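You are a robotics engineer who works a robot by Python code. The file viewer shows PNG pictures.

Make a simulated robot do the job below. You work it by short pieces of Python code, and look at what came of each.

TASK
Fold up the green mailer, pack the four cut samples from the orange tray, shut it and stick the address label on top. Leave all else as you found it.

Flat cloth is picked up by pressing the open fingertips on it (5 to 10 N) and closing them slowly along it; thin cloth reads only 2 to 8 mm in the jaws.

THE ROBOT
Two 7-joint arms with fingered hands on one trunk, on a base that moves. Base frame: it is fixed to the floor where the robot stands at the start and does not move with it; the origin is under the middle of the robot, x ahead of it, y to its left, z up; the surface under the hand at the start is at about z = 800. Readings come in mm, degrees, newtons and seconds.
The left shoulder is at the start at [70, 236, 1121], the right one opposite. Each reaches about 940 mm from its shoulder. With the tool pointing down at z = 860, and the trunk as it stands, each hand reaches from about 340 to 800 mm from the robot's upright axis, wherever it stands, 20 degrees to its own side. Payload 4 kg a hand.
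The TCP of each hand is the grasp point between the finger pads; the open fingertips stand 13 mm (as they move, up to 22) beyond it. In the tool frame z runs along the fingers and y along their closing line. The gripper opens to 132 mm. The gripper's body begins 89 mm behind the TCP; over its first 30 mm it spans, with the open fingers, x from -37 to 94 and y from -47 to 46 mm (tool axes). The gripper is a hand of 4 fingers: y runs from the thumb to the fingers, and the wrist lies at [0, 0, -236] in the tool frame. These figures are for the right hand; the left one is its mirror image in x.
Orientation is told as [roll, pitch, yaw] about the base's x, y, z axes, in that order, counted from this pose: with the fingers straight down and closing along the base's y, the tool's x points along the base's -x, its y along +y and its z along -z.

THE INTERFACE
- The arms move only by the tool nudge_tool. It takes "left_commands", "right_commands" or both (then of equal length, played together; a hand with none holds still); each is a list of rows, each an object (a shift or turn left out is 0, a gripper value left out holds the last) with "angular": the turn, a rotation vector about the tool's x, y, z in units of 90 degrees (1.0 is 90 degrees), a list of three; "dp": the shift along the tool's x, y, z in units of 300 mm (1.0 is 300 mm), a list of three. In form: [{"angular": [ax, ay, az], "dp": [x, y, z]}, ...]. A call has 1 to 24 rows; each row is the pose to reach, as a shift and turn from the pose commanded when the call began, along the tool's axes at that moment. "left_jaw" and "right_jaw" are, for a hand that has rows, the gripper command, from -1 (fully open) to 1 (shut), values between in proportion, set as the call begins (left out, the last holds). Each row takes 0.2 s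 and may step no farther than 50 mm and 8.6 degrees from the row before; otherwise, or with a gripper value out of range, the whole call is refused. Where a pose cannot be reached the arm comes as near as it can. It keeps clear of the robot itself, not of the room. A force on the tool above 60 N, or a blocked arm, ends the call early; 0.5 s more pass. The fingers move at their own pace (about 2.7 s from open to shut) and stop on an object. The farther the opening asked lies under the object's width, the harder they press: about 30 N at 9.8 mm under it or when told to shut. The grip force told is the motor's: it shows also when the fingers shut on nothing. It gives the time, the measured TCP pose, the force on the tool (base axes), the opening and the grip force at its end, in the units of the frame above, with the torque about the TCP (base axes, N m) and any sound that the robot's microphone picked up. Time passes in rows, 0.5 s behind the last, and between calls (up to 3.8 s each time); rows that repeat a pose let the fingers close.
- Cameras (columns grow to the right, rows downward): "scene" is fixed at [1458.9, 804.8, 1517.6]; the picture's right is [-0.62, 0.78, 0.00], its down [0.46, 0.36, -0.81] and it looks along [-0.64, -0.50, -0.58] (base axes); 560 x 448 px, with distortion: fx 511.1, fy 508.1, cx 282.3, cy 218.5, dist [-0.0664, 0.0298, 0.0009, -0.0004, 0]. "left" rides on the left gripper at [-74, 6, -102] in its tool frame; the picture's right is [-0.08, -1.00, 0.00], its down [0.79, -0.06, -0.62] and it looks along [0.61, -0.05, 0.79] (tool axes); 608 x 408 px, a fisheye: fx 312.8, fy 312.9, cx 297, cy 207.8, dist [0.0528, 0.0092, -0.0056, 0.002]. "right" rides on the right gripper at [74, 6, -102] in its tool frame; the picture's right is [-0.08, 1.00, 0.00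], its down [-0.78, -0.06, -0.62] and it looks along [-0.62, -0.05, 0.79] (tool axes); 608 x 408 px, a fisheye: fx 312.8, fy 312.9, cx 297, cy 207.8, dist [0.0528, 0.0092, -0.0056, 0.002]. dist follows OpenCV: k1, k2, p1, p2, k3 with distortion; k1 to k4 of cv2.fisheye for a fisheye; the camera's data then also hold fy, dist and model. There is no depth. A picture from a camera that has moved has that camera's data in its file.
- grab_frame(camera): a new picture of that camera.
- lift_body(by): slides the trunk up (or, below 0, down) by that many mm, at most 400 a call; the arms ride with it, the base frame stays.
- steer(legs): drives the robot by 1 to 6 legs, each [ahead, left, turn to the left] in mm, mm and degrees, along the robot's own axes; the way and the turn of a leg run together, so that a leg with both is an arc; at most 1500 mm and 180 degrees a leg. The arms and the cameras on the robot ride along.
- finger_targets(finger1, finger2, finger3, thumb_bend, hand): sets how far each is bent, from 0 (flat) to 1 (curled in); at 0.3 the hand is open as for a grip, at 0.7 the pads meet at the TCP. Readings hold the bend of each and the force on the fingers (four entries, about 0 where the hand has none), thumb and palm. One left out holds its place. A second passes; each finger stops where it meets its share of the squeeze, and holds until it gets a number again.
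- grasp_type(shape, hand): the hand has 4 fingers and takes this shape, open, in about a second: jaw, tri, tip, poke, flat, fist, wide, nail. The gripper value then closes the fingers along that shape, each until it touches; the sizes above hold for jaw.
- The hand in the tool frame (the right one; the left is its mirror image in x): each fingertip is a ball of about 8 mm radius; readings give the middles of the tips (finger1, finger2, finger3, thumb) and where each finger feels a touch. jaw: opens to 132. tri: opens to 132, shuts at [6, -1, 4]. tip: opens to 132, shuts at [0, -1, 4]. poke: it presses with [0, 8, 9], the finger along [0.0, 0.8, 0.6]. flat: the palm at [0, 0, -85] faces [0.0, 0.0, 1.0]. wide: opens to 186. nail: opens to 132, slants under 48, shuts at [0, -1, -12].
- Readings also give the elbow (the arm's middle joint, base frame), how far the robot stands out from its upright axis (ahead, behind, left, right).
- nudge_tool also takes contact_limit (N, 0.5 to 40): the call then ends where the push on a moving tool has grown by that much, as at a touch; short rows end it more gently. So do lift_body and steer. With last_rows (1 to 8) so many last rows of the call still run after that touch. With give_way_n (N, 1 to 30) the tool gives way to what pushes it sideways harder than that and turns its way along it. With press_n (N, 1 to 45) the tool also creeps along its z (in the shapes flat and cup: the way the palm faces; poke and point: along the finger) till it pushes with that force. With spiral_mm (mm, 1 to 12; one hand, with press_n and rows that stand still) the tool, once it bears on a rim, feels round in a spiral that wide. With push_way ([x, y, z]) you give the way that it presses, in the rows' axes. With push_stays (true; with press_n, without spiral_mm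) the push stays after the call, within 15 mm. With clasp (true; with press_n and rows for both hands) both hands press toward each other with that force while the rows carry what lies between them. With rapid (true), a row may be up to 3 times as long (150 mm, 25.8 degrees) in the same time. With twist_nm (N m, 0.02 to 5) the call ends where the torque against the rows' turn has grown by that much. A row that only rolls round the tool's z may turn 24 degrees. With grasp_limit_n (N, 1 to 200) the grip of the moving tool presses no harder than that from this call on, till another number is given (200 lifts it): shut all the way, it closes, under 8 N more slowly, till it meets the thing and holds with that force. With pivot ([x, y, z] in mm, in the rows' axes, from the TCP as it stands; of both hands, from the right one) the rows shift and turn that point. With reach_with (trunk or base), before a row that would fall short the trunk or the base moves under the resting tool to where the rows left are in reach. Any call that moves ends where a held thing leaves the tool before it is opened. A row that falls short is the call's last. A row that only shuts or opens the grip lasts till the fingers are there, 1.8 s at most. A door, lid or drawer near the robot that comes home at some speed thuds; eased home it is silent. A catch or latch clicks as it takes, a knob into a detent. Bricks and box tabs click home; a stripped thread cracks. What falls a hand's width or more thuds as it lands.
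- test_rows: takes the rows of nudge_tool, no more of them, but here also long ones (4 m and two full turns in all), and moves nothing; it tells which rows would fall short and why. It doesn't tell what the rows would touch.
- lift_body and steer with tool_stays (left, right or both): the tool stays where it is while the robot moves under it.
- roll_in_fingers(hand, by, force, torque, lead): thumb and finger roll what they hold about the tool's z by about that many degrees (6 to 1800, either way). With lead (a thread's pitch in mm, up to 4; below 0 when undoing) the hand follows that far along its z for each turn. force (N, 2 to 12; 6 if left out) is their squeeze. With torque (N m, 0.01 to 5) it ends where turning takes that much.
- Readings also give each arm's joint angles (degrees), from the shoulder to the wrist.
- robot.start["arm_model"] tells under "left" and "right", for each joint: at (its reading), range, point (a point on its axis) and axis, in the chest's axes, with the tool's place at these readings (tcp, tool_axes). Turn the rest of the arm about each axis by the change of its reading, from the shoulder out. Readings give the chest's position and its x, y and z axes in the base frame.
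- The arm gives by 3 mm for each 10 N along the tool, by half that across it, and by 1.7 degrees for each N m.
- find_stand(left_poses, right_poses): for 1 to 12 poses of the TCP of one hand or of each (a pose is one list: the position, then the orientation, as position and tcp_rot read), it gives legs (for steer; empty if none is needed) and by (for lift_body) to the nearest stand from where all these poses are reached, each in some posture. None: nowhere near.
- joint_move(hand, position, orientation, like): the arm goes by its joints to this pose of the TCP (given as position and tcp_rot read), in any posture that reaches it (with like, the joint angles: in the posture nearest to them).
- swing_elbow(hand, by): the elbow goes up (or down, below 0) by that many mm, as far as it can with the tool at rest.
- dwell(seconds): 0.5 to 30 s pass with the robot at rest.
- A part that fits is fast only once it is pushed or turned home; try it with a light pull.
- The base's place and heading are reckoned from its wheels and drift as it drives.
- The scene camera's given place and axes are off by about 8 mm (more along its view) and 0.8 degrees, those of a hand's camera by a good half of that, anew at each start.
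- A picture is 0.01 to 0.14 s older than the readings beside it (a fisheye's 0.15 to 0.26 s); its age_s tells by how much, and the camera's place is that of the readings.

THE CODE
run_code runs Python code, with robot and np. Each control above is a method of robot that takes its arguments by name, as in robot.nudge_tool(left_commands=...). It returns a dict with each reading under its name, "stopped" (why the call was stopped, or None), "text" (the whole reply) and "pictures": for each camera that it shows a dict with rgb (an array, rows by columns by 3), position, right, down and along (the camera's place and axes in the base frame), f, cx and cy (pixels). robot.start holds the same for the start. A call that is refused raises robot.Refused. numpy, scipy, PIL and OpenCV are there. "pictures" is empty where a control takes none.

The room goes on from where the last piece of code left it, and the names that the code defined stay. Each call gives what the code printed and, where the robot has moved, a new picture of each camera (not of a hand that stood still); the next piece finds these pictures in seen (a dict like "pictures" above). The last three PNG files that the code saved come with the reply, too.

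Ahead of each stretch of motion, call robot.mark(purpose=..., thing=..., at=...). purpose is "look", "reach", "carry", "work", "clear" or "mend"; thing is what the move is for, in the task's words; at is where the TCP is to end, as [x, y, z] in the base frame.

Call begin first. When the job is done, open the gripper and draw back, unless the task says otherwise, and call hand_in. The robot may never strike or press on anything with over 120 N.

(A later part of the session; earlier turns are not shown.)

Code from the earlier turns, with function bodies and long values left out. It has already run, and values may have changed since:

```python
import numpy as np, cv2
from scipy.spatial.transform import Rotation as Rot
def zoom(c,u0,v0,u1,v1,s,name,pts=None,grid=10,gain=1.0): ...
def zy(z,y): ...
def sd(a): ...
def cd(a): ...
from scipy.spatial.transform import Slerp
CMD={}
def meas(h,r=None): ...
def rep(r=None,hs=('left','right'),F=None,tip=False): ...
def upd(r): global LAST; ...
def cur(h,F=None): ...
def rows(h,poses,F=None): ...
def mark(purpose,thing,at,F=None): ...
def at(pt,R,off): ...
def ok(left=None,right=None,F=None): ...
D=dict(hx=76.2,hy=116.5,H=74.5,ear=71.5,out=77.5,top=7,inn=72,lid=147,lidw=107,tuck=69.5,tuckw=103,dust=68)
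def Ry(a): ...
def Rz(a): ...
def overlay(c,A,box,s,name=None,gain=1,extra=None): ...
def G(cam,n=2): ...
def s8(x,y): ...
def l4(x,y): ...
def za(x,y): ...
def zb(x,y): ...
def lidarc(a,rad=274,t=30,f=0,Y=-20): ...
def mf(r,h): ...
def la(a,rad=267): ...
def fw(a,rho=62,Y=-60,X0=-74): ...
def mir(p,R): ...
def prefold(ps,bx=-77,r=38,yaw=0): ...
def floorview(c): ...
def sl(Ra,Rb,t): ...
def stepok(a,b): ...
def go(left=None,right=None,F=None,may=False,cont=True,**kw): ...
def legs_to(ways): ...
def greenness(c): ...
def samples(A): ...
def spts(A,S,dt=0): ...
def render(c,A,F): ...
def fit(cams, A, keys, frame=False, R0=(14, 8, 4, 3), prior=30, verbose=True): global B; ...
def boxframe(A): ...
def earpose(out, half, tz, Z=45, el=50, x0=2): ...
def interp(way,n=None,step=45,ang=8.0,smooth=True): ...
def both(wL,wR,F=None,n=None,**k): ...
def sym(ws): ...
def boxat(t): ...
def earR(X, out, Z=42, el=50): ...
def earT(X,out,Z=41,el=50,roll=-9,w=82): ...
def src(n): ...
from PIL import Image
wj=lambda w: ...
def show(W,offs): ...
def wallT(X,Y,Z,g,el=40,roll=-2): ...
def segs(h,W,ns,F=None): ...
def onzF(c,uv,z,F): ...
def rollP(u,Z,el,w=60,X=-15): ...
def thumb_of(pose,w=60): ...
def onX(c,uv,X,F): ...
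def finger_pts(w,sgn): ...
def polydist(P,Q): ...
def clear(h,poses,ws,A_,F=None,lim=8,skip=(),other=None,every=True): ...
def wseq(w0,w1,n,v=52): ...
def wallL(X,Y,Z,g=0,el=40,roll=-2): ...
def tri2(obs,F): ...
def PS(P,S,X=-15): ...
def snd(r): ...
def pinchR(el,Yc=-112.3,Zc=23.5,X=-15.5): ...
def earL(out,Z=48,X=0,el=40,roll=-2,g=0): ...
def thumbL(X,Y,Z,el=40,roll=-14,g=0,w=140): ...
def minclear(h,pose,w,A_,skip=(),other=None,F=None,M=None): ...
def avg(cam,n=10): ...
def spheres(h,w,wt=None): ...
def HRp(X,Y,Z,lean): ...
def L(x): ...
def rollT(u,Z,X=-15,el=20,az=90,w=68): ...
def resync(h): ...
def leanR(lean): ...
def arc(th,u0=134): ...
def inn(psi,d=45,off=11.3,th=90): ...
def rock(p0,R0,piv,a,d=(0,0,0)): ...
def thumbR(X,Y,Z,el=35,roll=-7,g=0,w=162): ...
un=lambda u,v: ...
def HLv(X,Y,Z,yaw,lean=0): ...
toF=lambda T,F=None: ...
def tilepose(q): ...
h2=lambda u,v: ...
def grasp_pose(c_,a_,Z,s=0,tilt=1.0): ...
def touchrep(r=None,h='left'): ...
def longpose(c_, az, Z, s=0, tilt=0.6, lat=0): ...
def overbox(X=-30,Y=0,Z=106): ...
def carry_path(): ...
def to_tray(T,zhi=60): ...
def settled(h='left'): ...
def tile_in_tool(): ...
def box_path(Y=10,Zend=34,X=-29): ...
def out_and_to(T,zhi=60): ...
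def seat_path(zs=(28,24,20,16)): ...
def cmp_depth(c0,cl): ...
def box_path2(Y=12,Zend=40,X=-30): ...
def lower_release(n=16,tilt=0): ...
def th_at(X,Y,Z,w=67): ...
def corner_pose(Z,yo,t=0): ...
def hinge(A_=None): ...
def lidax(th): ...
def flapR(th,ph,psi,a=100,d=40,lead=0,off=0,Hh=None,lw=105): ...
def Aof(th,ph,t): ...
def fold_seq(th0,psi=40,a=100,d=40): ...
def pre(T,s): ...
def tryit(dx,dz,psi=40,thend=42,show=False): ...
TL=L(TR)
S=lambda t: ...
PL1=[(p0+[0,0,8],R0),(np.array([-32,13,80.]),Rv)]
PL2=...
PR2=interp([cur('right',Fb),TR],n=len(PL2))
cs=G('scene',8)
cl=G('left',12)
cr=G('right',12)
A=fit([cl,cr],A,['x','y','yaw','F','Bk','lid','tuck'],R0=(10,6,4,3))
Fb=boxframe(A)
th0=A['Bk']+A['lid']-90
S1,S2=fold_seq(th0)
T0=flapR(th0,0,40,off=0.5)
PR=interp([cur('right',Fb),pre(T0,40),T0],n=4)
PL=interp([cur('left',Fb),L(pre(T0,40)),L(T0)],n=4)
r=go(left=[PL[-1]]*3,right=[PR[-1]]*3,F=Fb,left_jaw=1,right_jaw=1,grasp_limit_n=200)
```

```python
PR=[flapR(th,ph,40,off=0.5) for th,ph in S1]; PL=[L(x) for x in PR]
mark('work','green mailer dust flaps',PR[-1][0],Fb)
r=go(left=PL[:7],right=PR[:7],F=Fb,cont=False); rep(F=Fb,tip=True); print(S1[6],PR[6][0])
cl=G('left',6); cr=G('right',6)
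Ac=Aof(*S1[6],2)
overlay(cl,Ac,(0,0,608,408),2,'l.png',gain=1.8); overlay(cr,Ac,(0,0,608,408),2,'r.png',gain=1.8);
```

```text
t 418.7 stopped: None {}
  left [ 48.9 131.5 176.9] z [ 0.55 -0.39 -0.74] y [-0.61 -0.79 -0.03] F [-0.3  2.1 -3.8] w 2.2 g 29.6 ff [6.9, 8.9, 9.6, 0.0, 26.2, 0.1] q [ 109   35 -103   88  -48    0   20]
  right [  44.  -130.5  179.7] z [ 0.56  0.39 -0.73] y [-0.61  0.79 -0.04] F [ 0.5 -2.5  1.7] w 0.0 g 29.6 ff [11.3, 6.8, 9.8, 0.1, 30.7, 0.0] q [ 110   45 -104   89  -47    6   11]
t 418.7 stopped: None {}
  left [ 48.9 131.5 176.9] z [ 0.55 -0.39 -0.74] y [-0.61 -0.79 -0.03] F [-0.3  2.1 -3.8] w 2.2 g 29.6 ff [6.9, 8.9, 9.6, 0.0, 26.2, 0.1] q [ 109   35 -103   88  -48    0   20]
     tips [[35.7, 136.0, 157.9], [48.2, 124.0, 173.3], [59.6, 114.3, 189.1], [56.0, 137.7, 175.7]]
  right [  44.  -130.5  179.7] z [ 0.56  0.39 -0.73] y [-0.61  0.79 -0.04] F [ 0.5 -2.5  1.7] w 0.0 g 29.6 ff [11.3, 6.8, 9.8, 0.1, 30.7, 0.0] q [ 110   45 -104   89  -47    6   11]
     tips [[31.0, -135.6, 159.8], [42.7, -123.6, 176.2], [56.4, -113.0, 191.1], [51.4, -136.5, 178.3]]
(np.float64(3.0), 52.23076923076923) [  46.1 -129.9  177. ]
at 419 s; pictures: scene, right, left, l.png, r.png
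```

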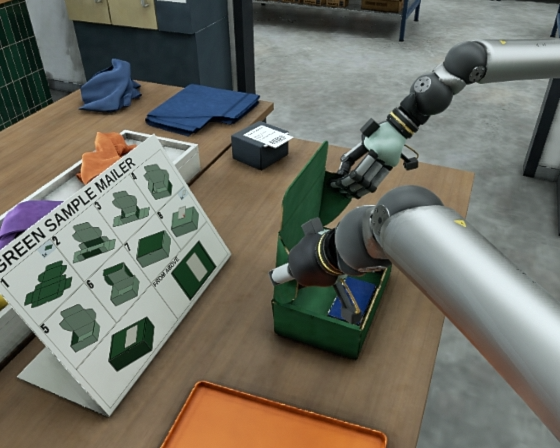

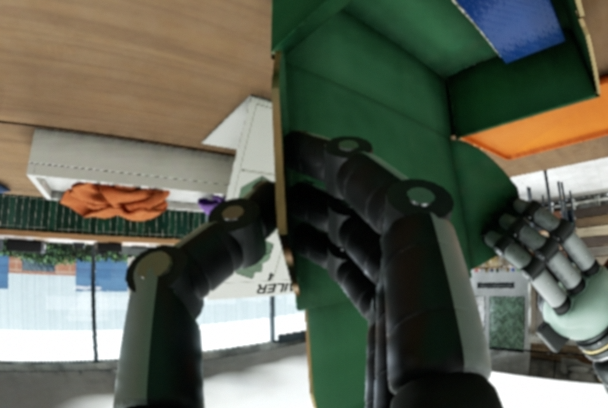

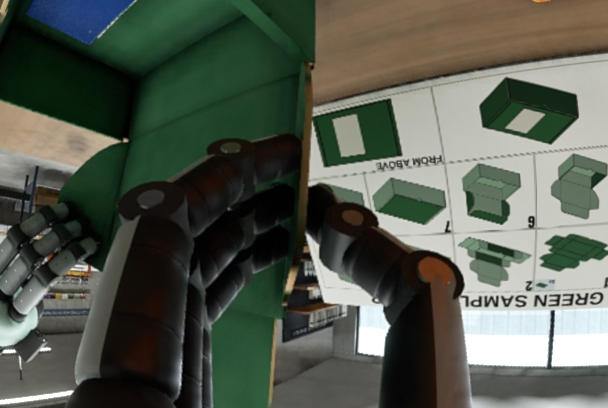

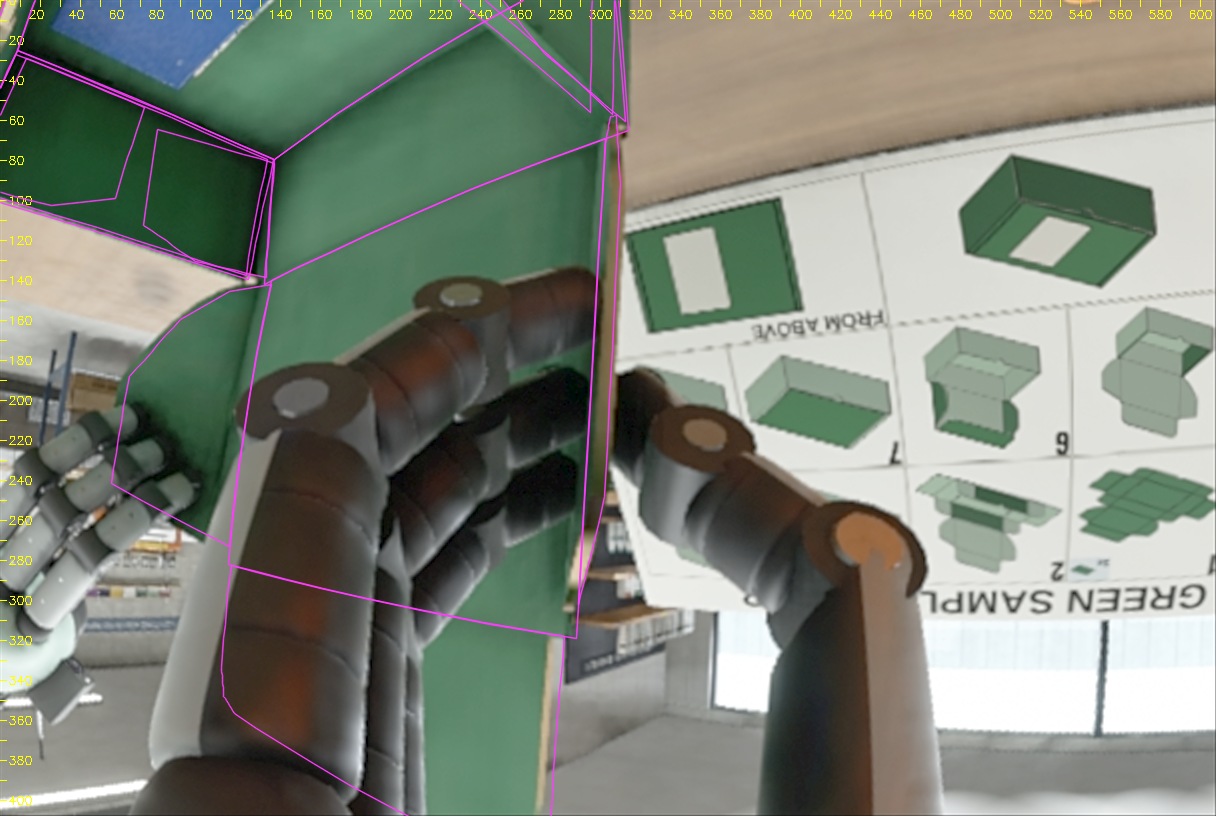

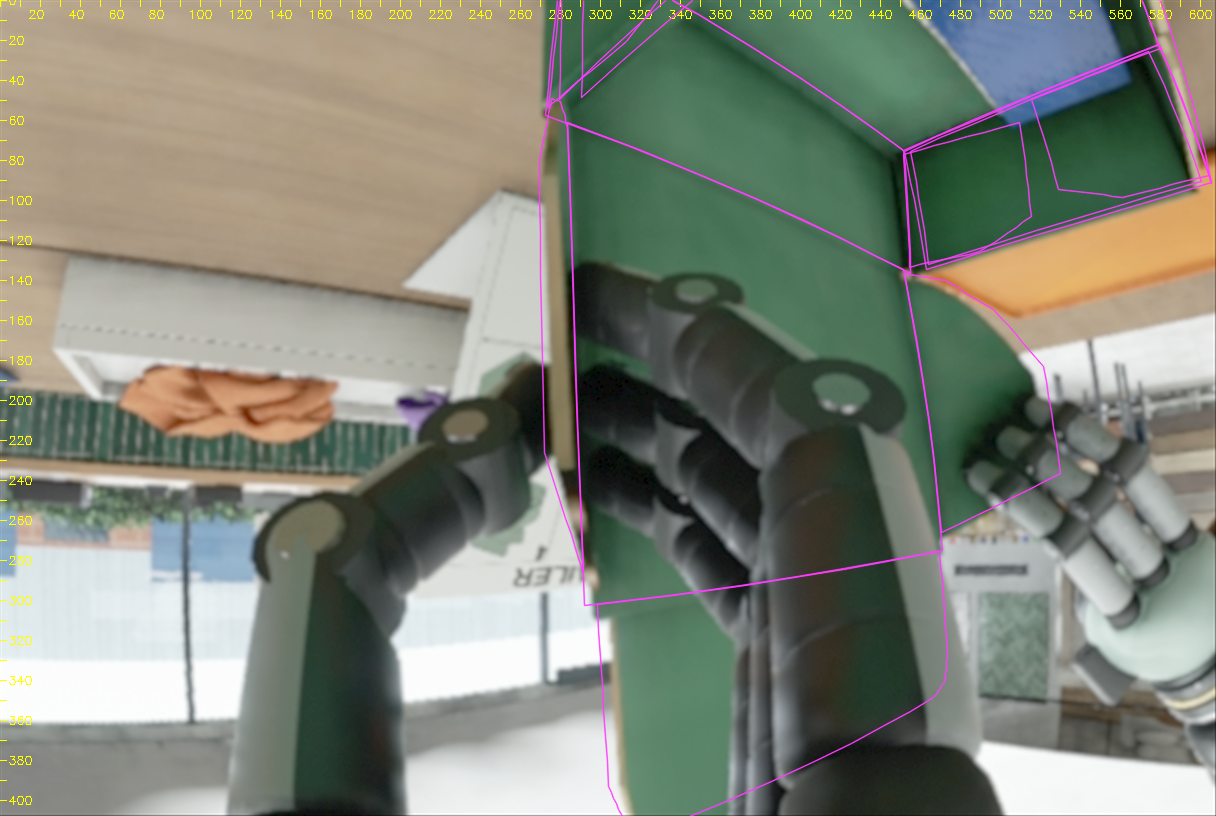

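```python
r=go(left=PL[7:],right=PR[7:],F=Fb,cont=False); rep(F=Fb,tip=True); print(S1[-1],PR[-1][0])
cl=G('left',6); cr=G('right',6)
Ac=Aof(*S1[-1],2)
a=zoom(cl,220,0,380,200,4,None,gain=2); b=zoom(cr,220,0,380,200,4,None,gain=2); Image.fromarray(np.hstack([a,b])).save('a.png')
```

```text
t 420.4 stopped: None {}
  left [ 34.1  99.3 174.9] z [ 0.71  0.08 -0.7 ] y [ 0.13 -0.99  0.02] F [-0.7  2.4 -4.4] w 1.7 g 29.8 ff [9.1, 8.9, 8.1, 0.0, 27.8, 0.0] q [ 110   14 -104   87  -74  -25   79]
  right [ 31.9 -99.  174.5] z [ 0.72 -0.08 -0.69] y [0.12 0.99 0.02] F [ 0.9 -3.   1.8] w 0.0 g 30.1 ff [11.6, 6.9, 10.3, 0.0, 31.1, 0.0] q [ 109   29 -102   96  -71  -27   71]
t 420.4 stopped: None {}
  left [ 34.1  99.3 174.9] z [ 0.71  0.08 -0.7 ] y [ 0.13 -0.99  0.02] F [-0.7  2.4 -4.4] w 1.7 g 29.8 ff [9.1, 8.9, 8.1, 0.0, 27.8, 0.0] q [ 110   14 -104   87  -74  -25   79]
     tips [[22.3, 91.9, 154.7], [39.1, 93.4, 171.8], [53.5, 96.9, 189.1], [34.8, 108.7, 173.4]]
  right [ 31.9 -99.  174.5] z [ 0.72 -0.08 -0.69] y [0.12 0.99 0.02] F [ 0.9 -3.   1.8] w 0.0 g 30.1 ff [11.6, 6.9, 10.3, 0.0, 31.1, 0.0] q [ 109   29 -102   96  -71  -27   71]
     tips [[20.2, -92.6, 154.1], [35.9, -93.0, 171.5], [51.1, -96.4, 188.2], [33.0, -108.4, 172.7]]
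(np.float64(6.0), 97.0) [ 33.4 -98.3 174. ]
at 420 s; pictures: scene, right, left, a.png
```

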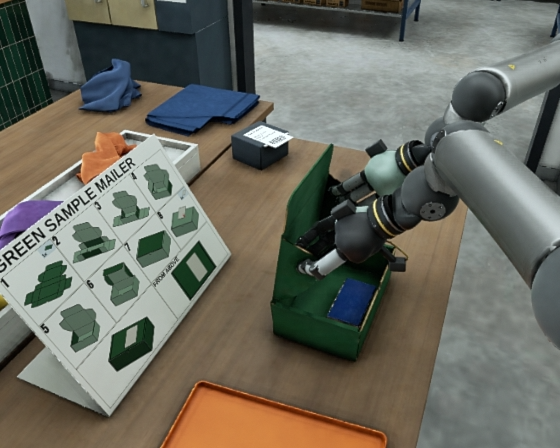

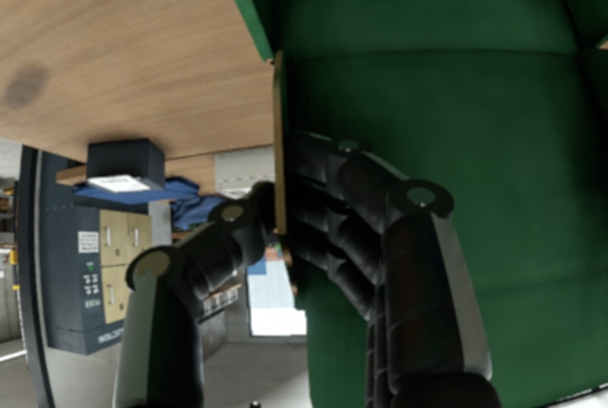

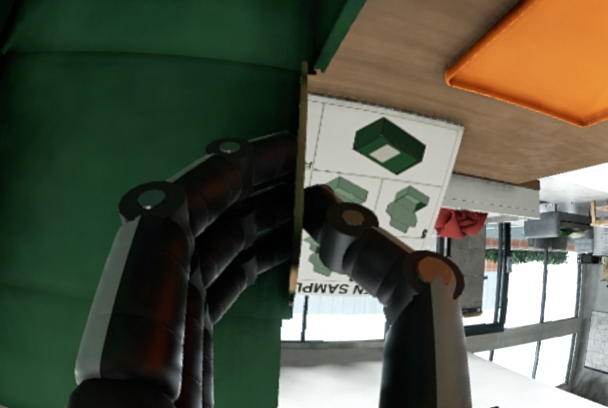

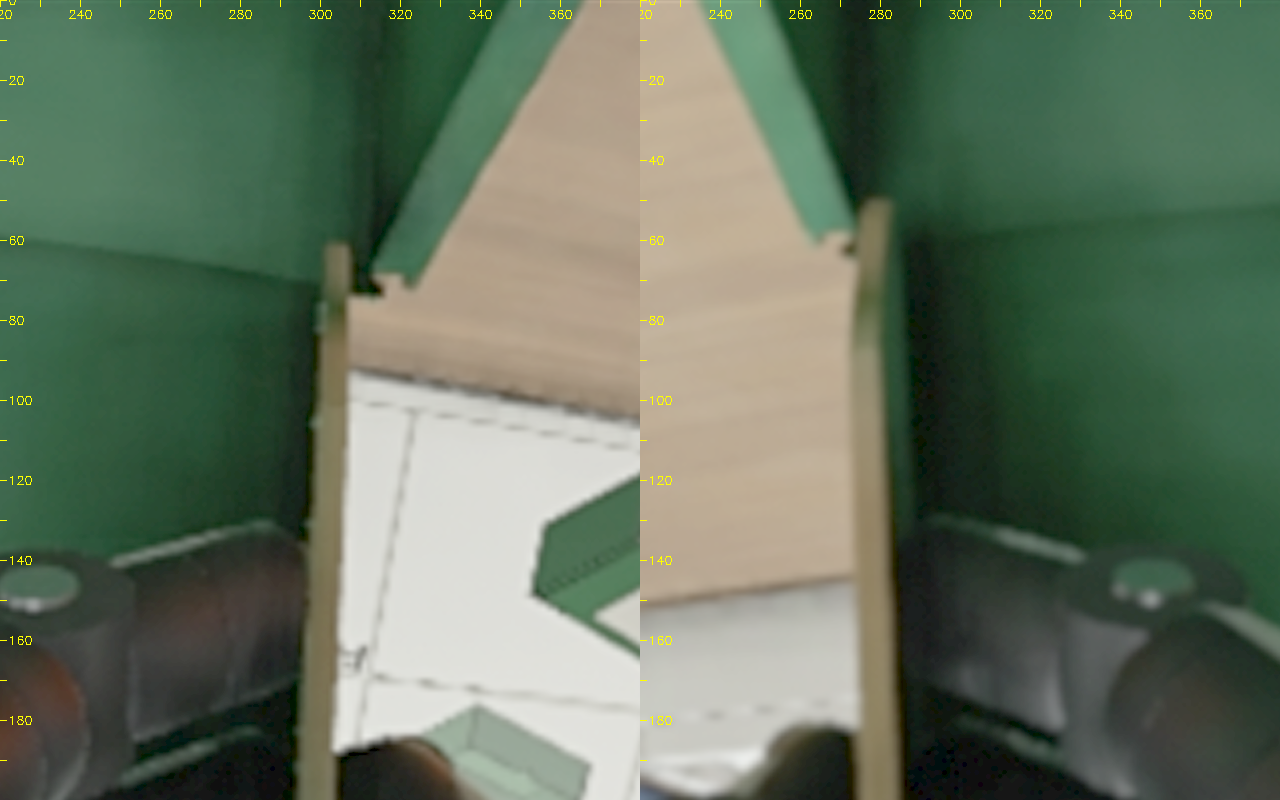

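```python
Ht=np.array([83,0,77.]); H0=hinge()
def flapT(th,ph):
    p,R=flapR(6,ph,40,off=0.5); Q=Ry(-(th-6)); return (Ht+Q@(p-Ht),Q@R)
S2=[(th,np.interp(th,[6,25,41],[97,96,94])) for th in np.linspace(6,41,7)[1:]]
PR=[flapT(*s) for s in S2]; PL=[L(x) for x in PR]
mark('work','green mailer lid',PR[-1][0],Fb)
r=go(left=PL,right=PR,F=Fb,cont=False); rep(F=Fb,tip=True); snd(r); print(PR[-1][0])
cl=G('left',6); cr=G('right',6); cs=G('scene',6)
Ac=Aof(41,94,2)
overlay(cl,Ac,(0,0,608,408),2,'l.png',gain=1.8); overlay(cr,Ac,(0,0,608,408),2,'r.png',gain=1.8); zoom(cs,250,130,450,370,4,'s.png',gain=1.4);
```

```text
t 422.2 stopped: None {}
  left [-13.4 102.1 127.4] z [ 0.99  0.04 -0.17] y [ 0.05 -1.    0.05] F [ 0.1  1.2 -3.7] w 1.7 g 29.8 ff [9.3, 9.3, 7.0, 0.1, 27.5, 0.1] q [ 112   -4 -136  106  -84  -64  137]
  right [-16.2 -99.5 130.3] z [ 0.99 -0.05 -0.15] y [0.06 1.   0.05] F [-0.9  0.2  4. ] w 0.0 g 30.4 ff [10.9, 6.3, 11.7, 0.0, 29.4, 0.0] q [ 111   27 -135  118  -32  -79   74]
t 422.2 stopped: None {}
  left [-13.4 102.1 127.4] z [ 0.99  0.04 -0.17] y [ 0.05 -1.    0.05] F [ 0.1  1.2 -3.7] w 1.7 g 29.8 ff [9.3, 9.3, 7.0, 0.1, 27.5, 0.1] q [ 112   -4 -136  106  -84  -64  137]
     tips [[-12.4, 92.9, 105.0], [-7.8, 95.9, 127.5], [-5.6, 98.5, 150.0], [-11.6, 111.4, 126.8]]
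  right [-16.2 -99.5 130.3] z [ 0.99 -0.05 -0.15] y [0.06 1.   0.05] F [-0.9  0.2  4. ] w 0.0 g 30.4 ff [10.9, 6.3, 11.7, 0.0, 29.4, 0.0] q [ 111   27 -135  118  -32  -79   74]
     tips [[-15.6, -93.5, 107.3], [-11.4, -93.3, 129.9], [-7.1, -96.4, 152.6], [-13.9, -108.8, 129.8]]
SOUND: []
[ -13.4 -100.5  127.8]
at 422 s; pictures: scene, right, left, l.png, r.png, s.png
```

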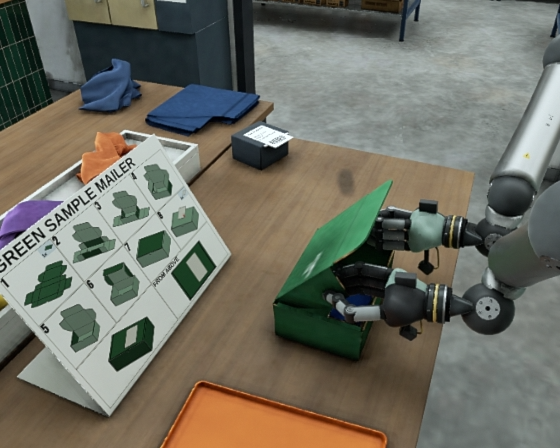

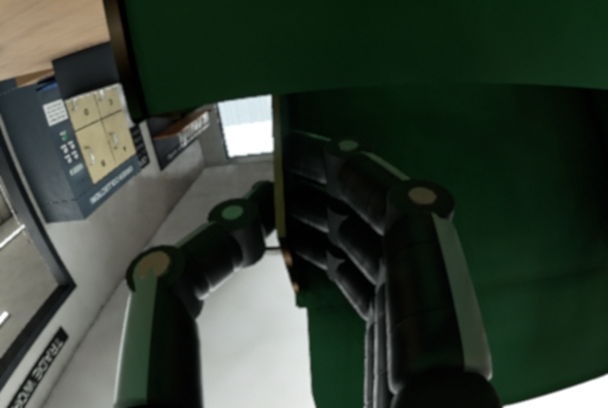

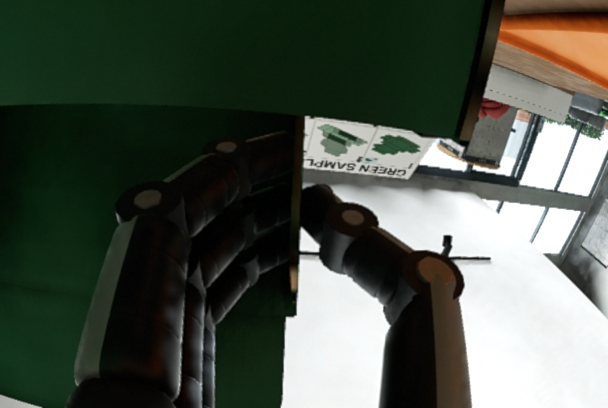

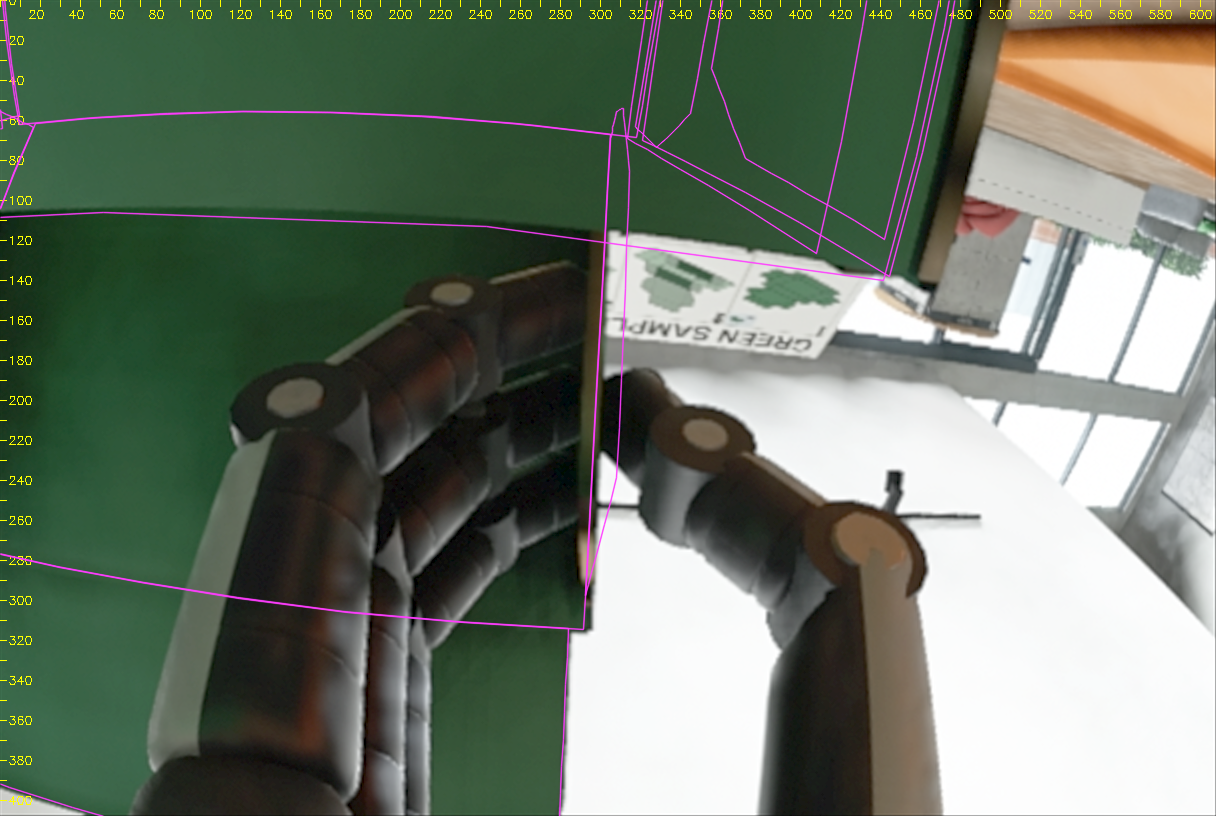

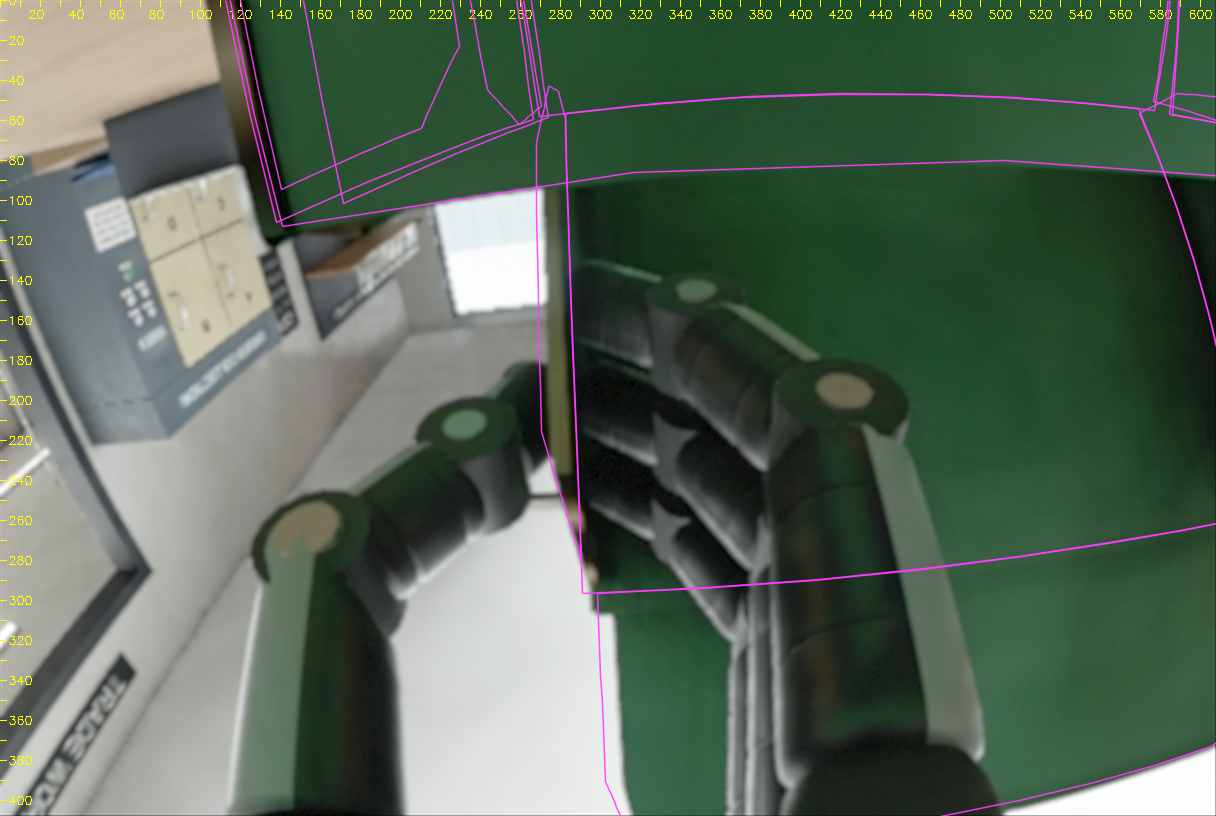

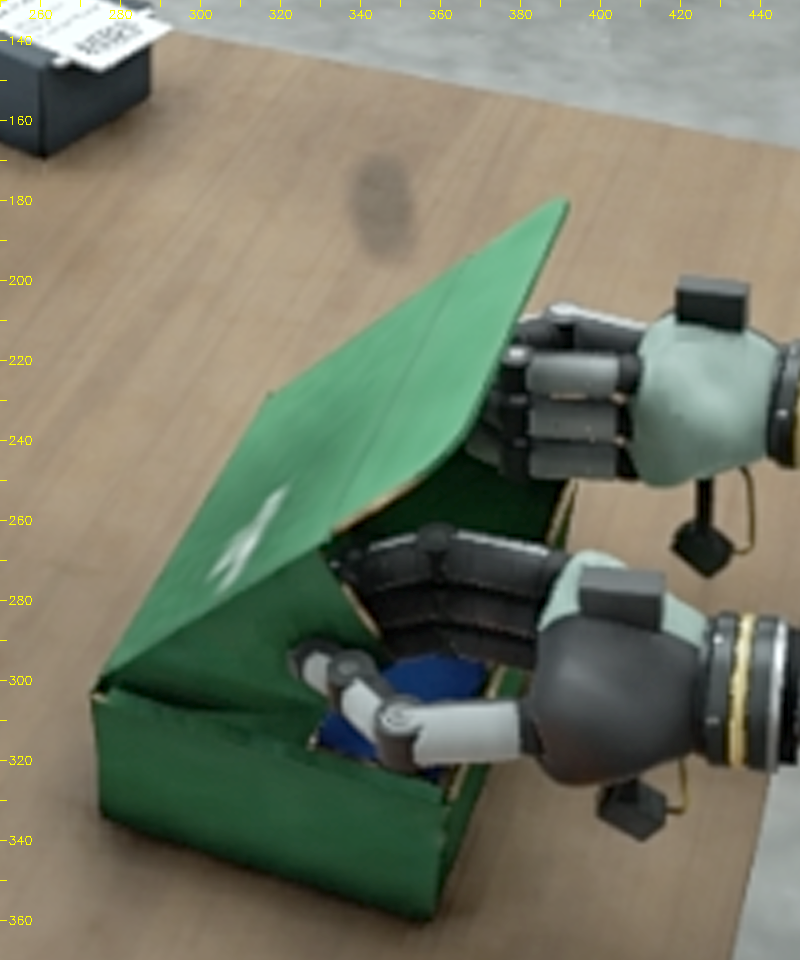

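```python
LIDL=151.0
def ballT(th,t,d,Hh=None,off=11.0):
    Hh=Ht if Hh is None else Hh; ea,en=lidax(th); et,nt=lidax(th+t)
    return Hh+LIDL*ea+d*et-off*nt
def pushL(th,t,d,beta,w=90,Y=10,off=11.0):
    R=zy([sd(beta),0,-cd(beta)],[-cd(beta),0,-sd(beta)]); f=finger_pts(w,1)[0]
    return at(ballT(th,t,d,off=off)+[0,Y,0],R,[0,f[0],f[1]])
A['Bk']=84.7; D['lid']=151; D['H']=76.3; print(hinge())
RH=[(cur('right',Fb),0)]
seqA=[(41,2,56,0,24),(41,2,56,0,11),(41,12,55,1,11),(41,24,54,3,11),(41,36,53,5,11),(41,48,52,8,11),(41,58,51,10,11)]
seqB=[(42,70,50,14,11),(44,82,49,19,11),(48,94,48,25,11),(53,103,47,31,11),(58,107,46,36,11),(63,107,45.5,40,11),(68,107,45,43,11)]
for th,t,d,b,off in seqA+seqB:
    T=pushL(th,t,d,b,off=off); m=minclear('left',T,90,Aof(th,92,t),other=RH[0] if t<60 else None)
    mr=minclear('right',RH[0][0],0,Aof(th,92,t))['tuck'] if t<60 else 0
    print(th,t,T[0].round(0),{k:round(v) for k,v in m.items() if v<15},'right/tuck %.0f'%mr)
p0,R0=cur('left',Fb); z0=R0[:,2]; T=pushL(41,2,56,0,off=24); S_=Slerp([0,1],Rot.from_matrix([R0,T[1]])); S=lambda t:S_(t).as_matrix()
W=[(p0-55*z0+[0,3,0],R0),(np.array([-112,105,175.]),S(0.15)),(np.array([-108,80,255.]),S(0.42)),(np.array([-45,35,285.]),S(0.78)),T]
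PL=[(p0,R0),(p0-15*z0+[0,1,0],R0)]+interp([(p0-15*z0+[0,1,0],R0)]+W,ang=8.3); print(len(PL))
ws=[16,30,30,30]+[min(90,30+14*(i+1)) for i in range(len(PL)-4)]
clear('left',PL,ws,Aof(41,91,2),lim=14,other=RH,every=False)
print(ok(left=PL,F=Fb))
```

```text
[83.2  0.  77. ]
41 2 [ 16.  10. 253.] {'tuck': 14} right/tuck 27
41 2 [  7.  10. 244.] {'tuck': 1} right/tuck 27
41 12 [ -0.  10. 239.] {'tuck': 1} right/tuck 27
41 24 [ -8.  10. 232.] {'tuck': 1} right/tuck 27
41 36 [-13.  10. 223.] {'tuck': 1} right/tuck 26
41 48 [-16.  10. 215.] {'tuck': 2} right/tuck 15
41 58 [-17.  10. 208.] {'tuck': 2} right/tuck 3
42 70 [-18.  10. 198.] {'tuck': 2} right/tuck 0
44 82 [-20.  10. 188.] {'tuck': 2} right/tuck 0
48 94 [-22.  10. 174.] {'tuck': 2} right/tuck 0
53 103 [-24.  10. 161.] {'tuck': 2} right/tuck 0
58 107 [-28.  10. 151.] {'tuck': 2} right/tuck 0
63 107 [-33.  10. 141.] {'tuck': 2} right/tuck 0
68 107 [-37.  10. 129.] {'wF': 4, 'tuck': 2} right/tuck 0
18
0 [-13 101 128] w16 lid:f3.0 8; dL:th.0 3
1 [-28 101 130] w30 dL:th.0 10
16 [ -4  17 268] w90 tuck:f1.0 7
left hand would fall short: row 3, 4, 17, 18 (row 3: the arm would meet the robot's body; short by 18.0 mm and 0.0 degrees; the last pose is in reach with the trunk moved by 50.0 mm; with reach_with the robot looks for a place from which the rows are in reach)
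left fingertips at the last pose, as now bent (base frame): [[885.0, 426.0, 1050.0], [864.0, 418.0, 1049.0], [842.0, 410.0, 1050.0], [868.0, 403.0, 1052.0]]
False
at 422 s; pictures: scene
```

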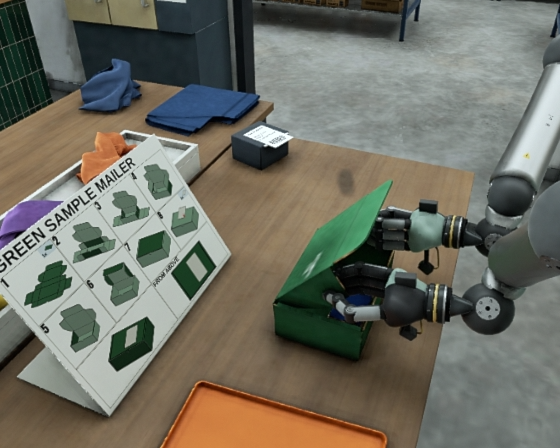

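```python
def trial(b0,yaw1,pit1,show=False):
    T=pushL(41,2,57,b0,off=24); R1=Rz(-yaw1)@Ry(pit1)@R0
    S_=Slerp([0,1],Rot.from_matrix([R1,T[1]])); S=lambda t:S_(t).as_matrix()
    W=[(p0-52*z0+[0,6,2],R1),(np.array([-102,125,175.]),S(0.2)),(np.array([-100,95,255.]),S(0.5)),(np.array([-45,38,285.]),S(0.82)),T]
    first=(p0-12*z0+[0,1,0],Rz(-yaw1*0.2)@Ry(pit1*0.2)@R0)
    PL=[(p0,R0),first]+interp([first]+W,ang=8.3)
    return PL
for b0,y1,p1 in [(15,15,10),(20,20,12),(20,12,18),(25,25,8)]:
    PL=trial(b0,y1,p1); print(b0,y1,p1,len(PL)); 
    ws=[16,30,30,30]+[min(90,30+14*(i+1)) for i in range(len(PL)-4)]
    clear('left',PL,ws,Aof(41,91,2),lim=9,other=RH,every=False); print(ok(left=PL,F=Fb))
```

```text
15 15 10 16
0 [-13 101 128] w16 lid:f3.0 8; dL:th.0 3
14 [-17  22 279] w90 tuck:f1.0 5
True
20 20 12 16
0 [-13 101 128] w16 lid:f3.0 8; dL:th.0 3
14 [-19  23 281] w90 tuck:f1.0 4
True
20 12 18 16
0 [-13 101 128] w16 lid:f3.0 8; dL:th.0 3
14 [-18  23 281] w90 tuck:f1.0 4
True
25 25 8 16
0 [-13 101 128] w16 lid:f3.0 8; dL:th.0 3
14 [-20  23 283] w90 tuck:f1.0 1
left hand would fall short: row 4 (row 4: joint 3 at its end (1 is at the shoulder); short by 12.0 mm and 6.0 degrees; another posture of the arm reaches the last pose; with reach_with the robot looks for a place from which the rows are in reach)
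left fingertips at the last pose, as now bent (base frame): [[884.0, 431.0, 1070.0], [862.0, 423.0, 1070.0], [841.0, 415.0, 1071.0], [866.0, 411.0, 1079.0]]
False
at 422 s; pictures: scene
```

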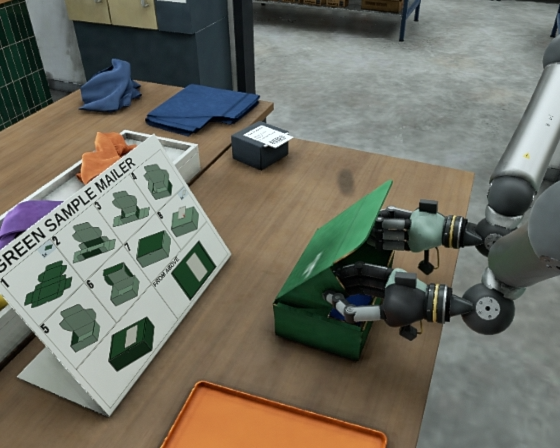

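```python
T=pushL(41,2,57,15,off=24); R1=Rz(-15)@Ry(10)@R0
S_=Slerp([0,1],Rot.from_matrix([R1,T[1]])); S=lambda t:S_(t).as_matrix()
W=[(p0-52*z0+[0,6,2],R1),(np.array([-102,125,175.]),S(0.2)),(np.array([-100,95,258.]),S(0.5)),(np.array([-40,38,295.]),S(0.82)),(T[0]+[-6,6,14],S(0.96)),T]
first=(p0-12*z0+[0,1,0],Rz(-3)@Ry(2)@R0)
PL=[(p0,R0),first]+interp([first]+W,ang=8.3); print(len(PL))
clear('left',PL,[min(90,14*(i+1)) for i in range(len(PL))],Aof(41,91,2),lim=12,other=RH,every=False)
mark('reach','green mailer tuck flap',T[0],Fb)
r=go(left=PL,F=Fb,left_jaw=wj(90)); rep(F=Fb,tip=True); snd(r)
CMD['left']=(settled(),meas('left')[1]); print(cur('left',Fb)[0],T[0])
cl=G('left',6); cr=G('right',6); cs=G('scene',6)
Ac=Aof(41,91,2)
overlay(cl,Ac,(0,0,608,408),2,'l.png',gain=1.8); zoom(cs,250,130,450,370,4,'s.png',gain=1.4);
```

```text
16
0 [-13 101 128] w14 lid:f3.0 8; dL:th.0 2
1 [-25 101 130] w28 dL:th.0 9
t 428.9 stopped: None {}
  left [ 14.2  12.9 269.7] z [ 0.26 -0.01 -0.97] y [-0.97 -0.01 -0.26] F [-0.4  0.2  0.7] w 87.7 g 0.1 ff [0.0, 0.0, 0.1, 0.1, 0.1, 0.0] q [ 130  -18 -146   44  -54   60  -19]
t 428.9 stopped: None {}
  left [ 14.2  12.9 269.7] z [ 0.26 -0.01 -0.97] y [-0.97 -0.01 -0.26] F [-0.4  0.2  0.7] w 87.7 g 0.1 ff [0.0, 0.0, 0.1, 0.1, 0.1, 0.0] q [ 130  -18 -146   44  -54   60  -19]
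     tips [[-36.3, 35.3, 251.2], [-36.1, 12.0, 251.0], [-34.5, -10.6, 251.9], [66.9, 13.5, 279.9]]
  right [ -15.6 -100.6  130.3] z [ 0.99 -0.04 -0.15] y [0.05 1.   0.04] F [-1.1 -2.4  1.5] w 0.0 g 29.9 ff [11.5, 5.4, 11.6, 0.0, 29.9, 0.0] q [ 111   27 -135  118  -32  -79   73]
     tips [[-15.1, -94.8, 107.3], [-12.0, -96.1, 130.8], [-8.5, -97.2, 152.7], [-13.2, -109.9, 129.9]]
SOUND: []
[ 13.2  12.9 270. ] [ 12.5  10.  267.6]
at 429 s; pictures: scene, left, l.png, s.png
```

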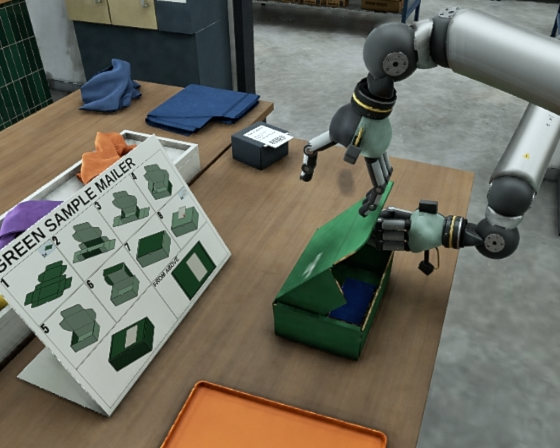

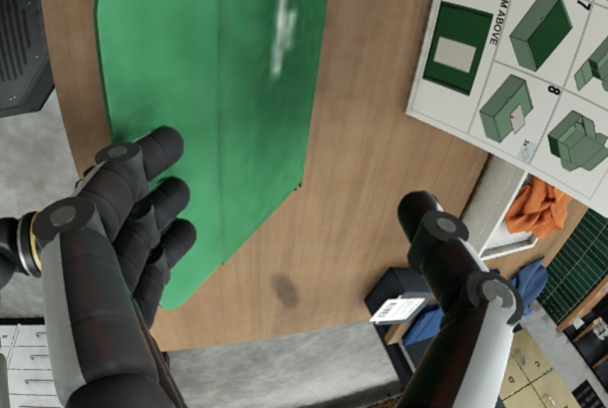

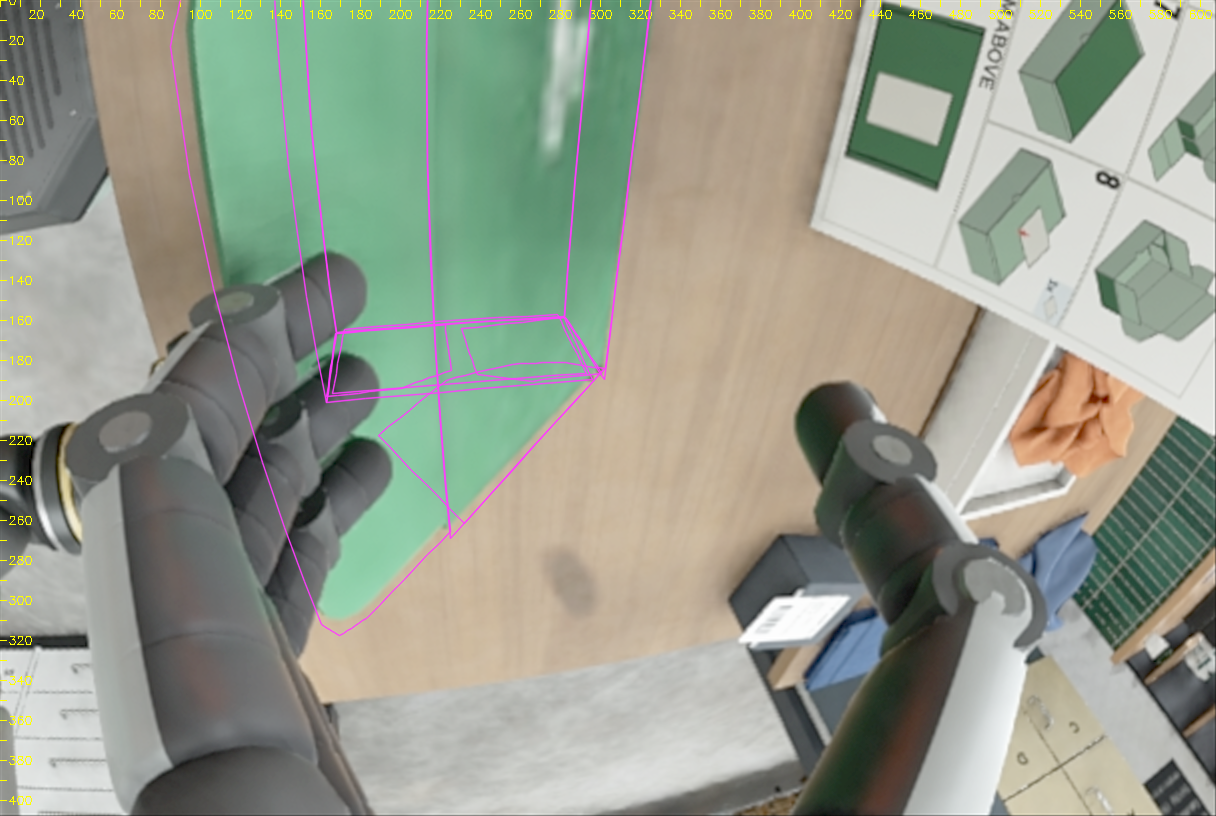

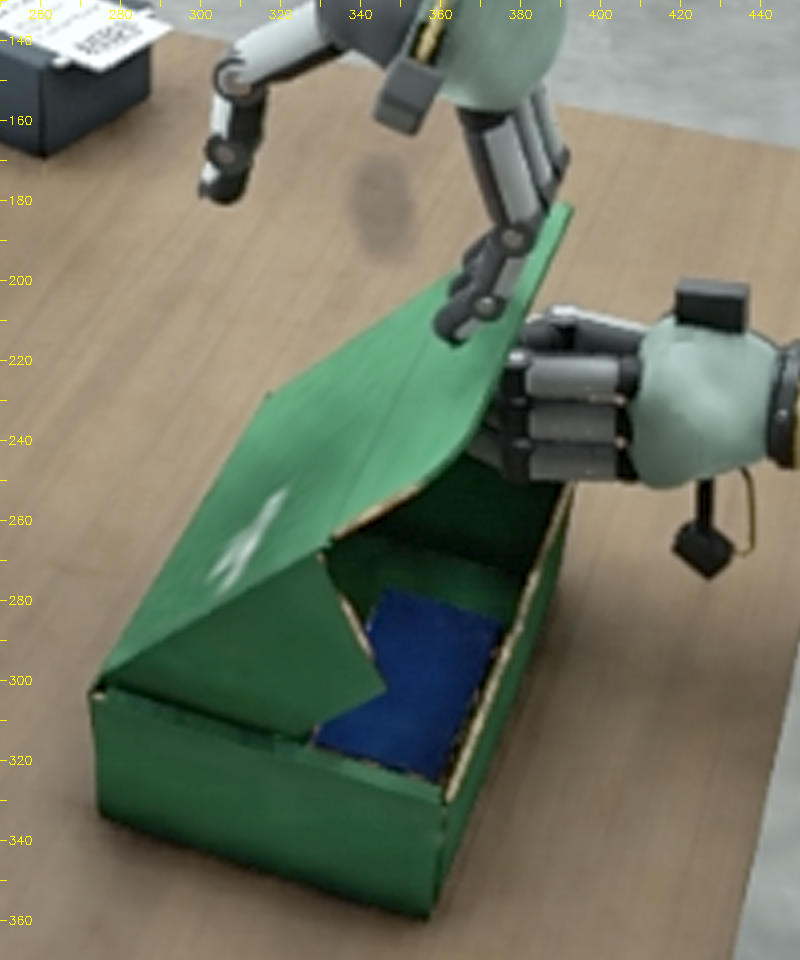

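```python
LIDL=149.5
seqA=[(41,2,55,15,14),(41,8,55,15,11),(41,18,54,15,11),(41,29,53,15,11),(41,40,52,15,11),(41,50,51,16,11),(41,58,50,17,11)]
seqB=[(42,70,49,20,11),(44,82,48,24,11),(48,94,47,28,11),(53,103,46,33,11),(58,107,45,37,11),(63,107,44.5,40,11),(68,107,44,43,11)]
PA=[pushL(th,t,d,b,off=off) for th,t,d,b,off in seqA]; PB=[pushL(th,t,d,b,off=off) for th,t,d,b,off in seqB]
print(ok(left=PA+PB,F=Fb))
pR,RR=cur('right',Fb); zR=RR[:,2]
PRw=interp([(pR,RR),(pR-14*zR,RR),(pR-56*zR+[0,-6,0],Rz(12)@Ry(5)@RR),(np.array([-110,-140,135.]),Rz(25)@Ry(12)@RR),(np.array([-105,-215,150.]),Rz(25)@Ry(22)@RR)],ang=8); print(len(PRw),ok(right=PRw,F=Fb))
clear('right',PRw,[min(40,14*(i+1)) for i in range(len(PRw))],Aof(41,91,58),lim=10,other=[(PA[-1],90)],every=False)
```

```text
True
6 True
0 [ -45 -101  133] w14 tuck:f3.7 2; dR:th.0 2
1 [ -66 -104  137] w28 tuck:f3.4 4
at 429 s; pictures: scene
```

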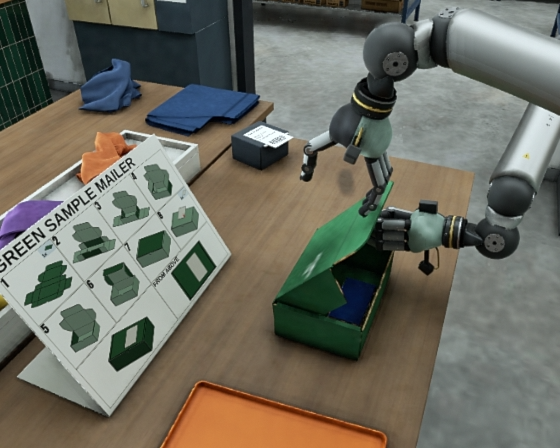

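```python
mark('work','green mailer tuck flap',PA[-1][0],Fb)
r=go(left=PA,F=Fb,cont=False); rep(F=Fb,tip=True); touchrep(); snd(r); print(ballT(41,58,50))
cl=G('left',6); cr=G('right',6); cs=G('scene',6)
Ac=Aof(41,91,58)
overlay(cl,Ac,(0,0,608,408),2,'l.png',gain=1.8); overlay(cr,Ac,(0,0,608,408),2,'r.png',gain=1.8); zoom(cs,250,130,450,370,4,'s.png',gain=1.4);
```

```text
t 430.8 stopped: None {}
  left [-17.9   8.3 214.1] z [ 0.29 -0.   -0.96] y [-0.96  0.   -0.29] F [0.9 0.5 5.8] w 89.5 g 0.2 ff [0.1, 3.1, 2.0, 0.1, 0.0, 0.0] q [ 128   -9 -127   61  -63   37  -17]
t 430.8 stopped: None {}
  left [-17.9   8.3 214.1] z [ 0.29 -0.   -0.96] y [-0.96  0.   -0.29] F [0.9 0.5 5.8] w 89.5 g 0.2 ff [0.1, 3.1, 2.0, 0.1, 0.0, 0.0] q [ 128   -9 -127   61  -63   37  -17]
     tips [[-69.8, 31.7, 192.8], [-67.5, 8.0, 193.8], [-67.6, -13.9, 193.8], [34.6, 8.2, 226.0]]
  right [ -16.3 -100.2  128.6] z [ 0.99 -0.04 -0.15] y [0.05 1.   0.04] F [-1.5 -0.3 -5.6] w 0.0 g 30.1 ff [10.6, 5.3, 13.5, 0.1, 29.2, 0.0] q [ 111   26 -135  118  -32  -79   74]
     tips [[-15.8, -94.3, 105.6], [-11.8, -94.2, 128.2], [-9.2, -96.8, 151.0], [-13.9, -109.5, 128.2]]
   -
   contact rel. to tip centre: dz -9.3, horiz 1.3 Z 184.5
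   contact rel. to tip centre: dz -9.4, horiz 1.8 Z 184.3
   -
SOUND: []
[-66.2   0.  192.9]
at 431 s; pictures: scene, left, l.png, r.png, s.png
```

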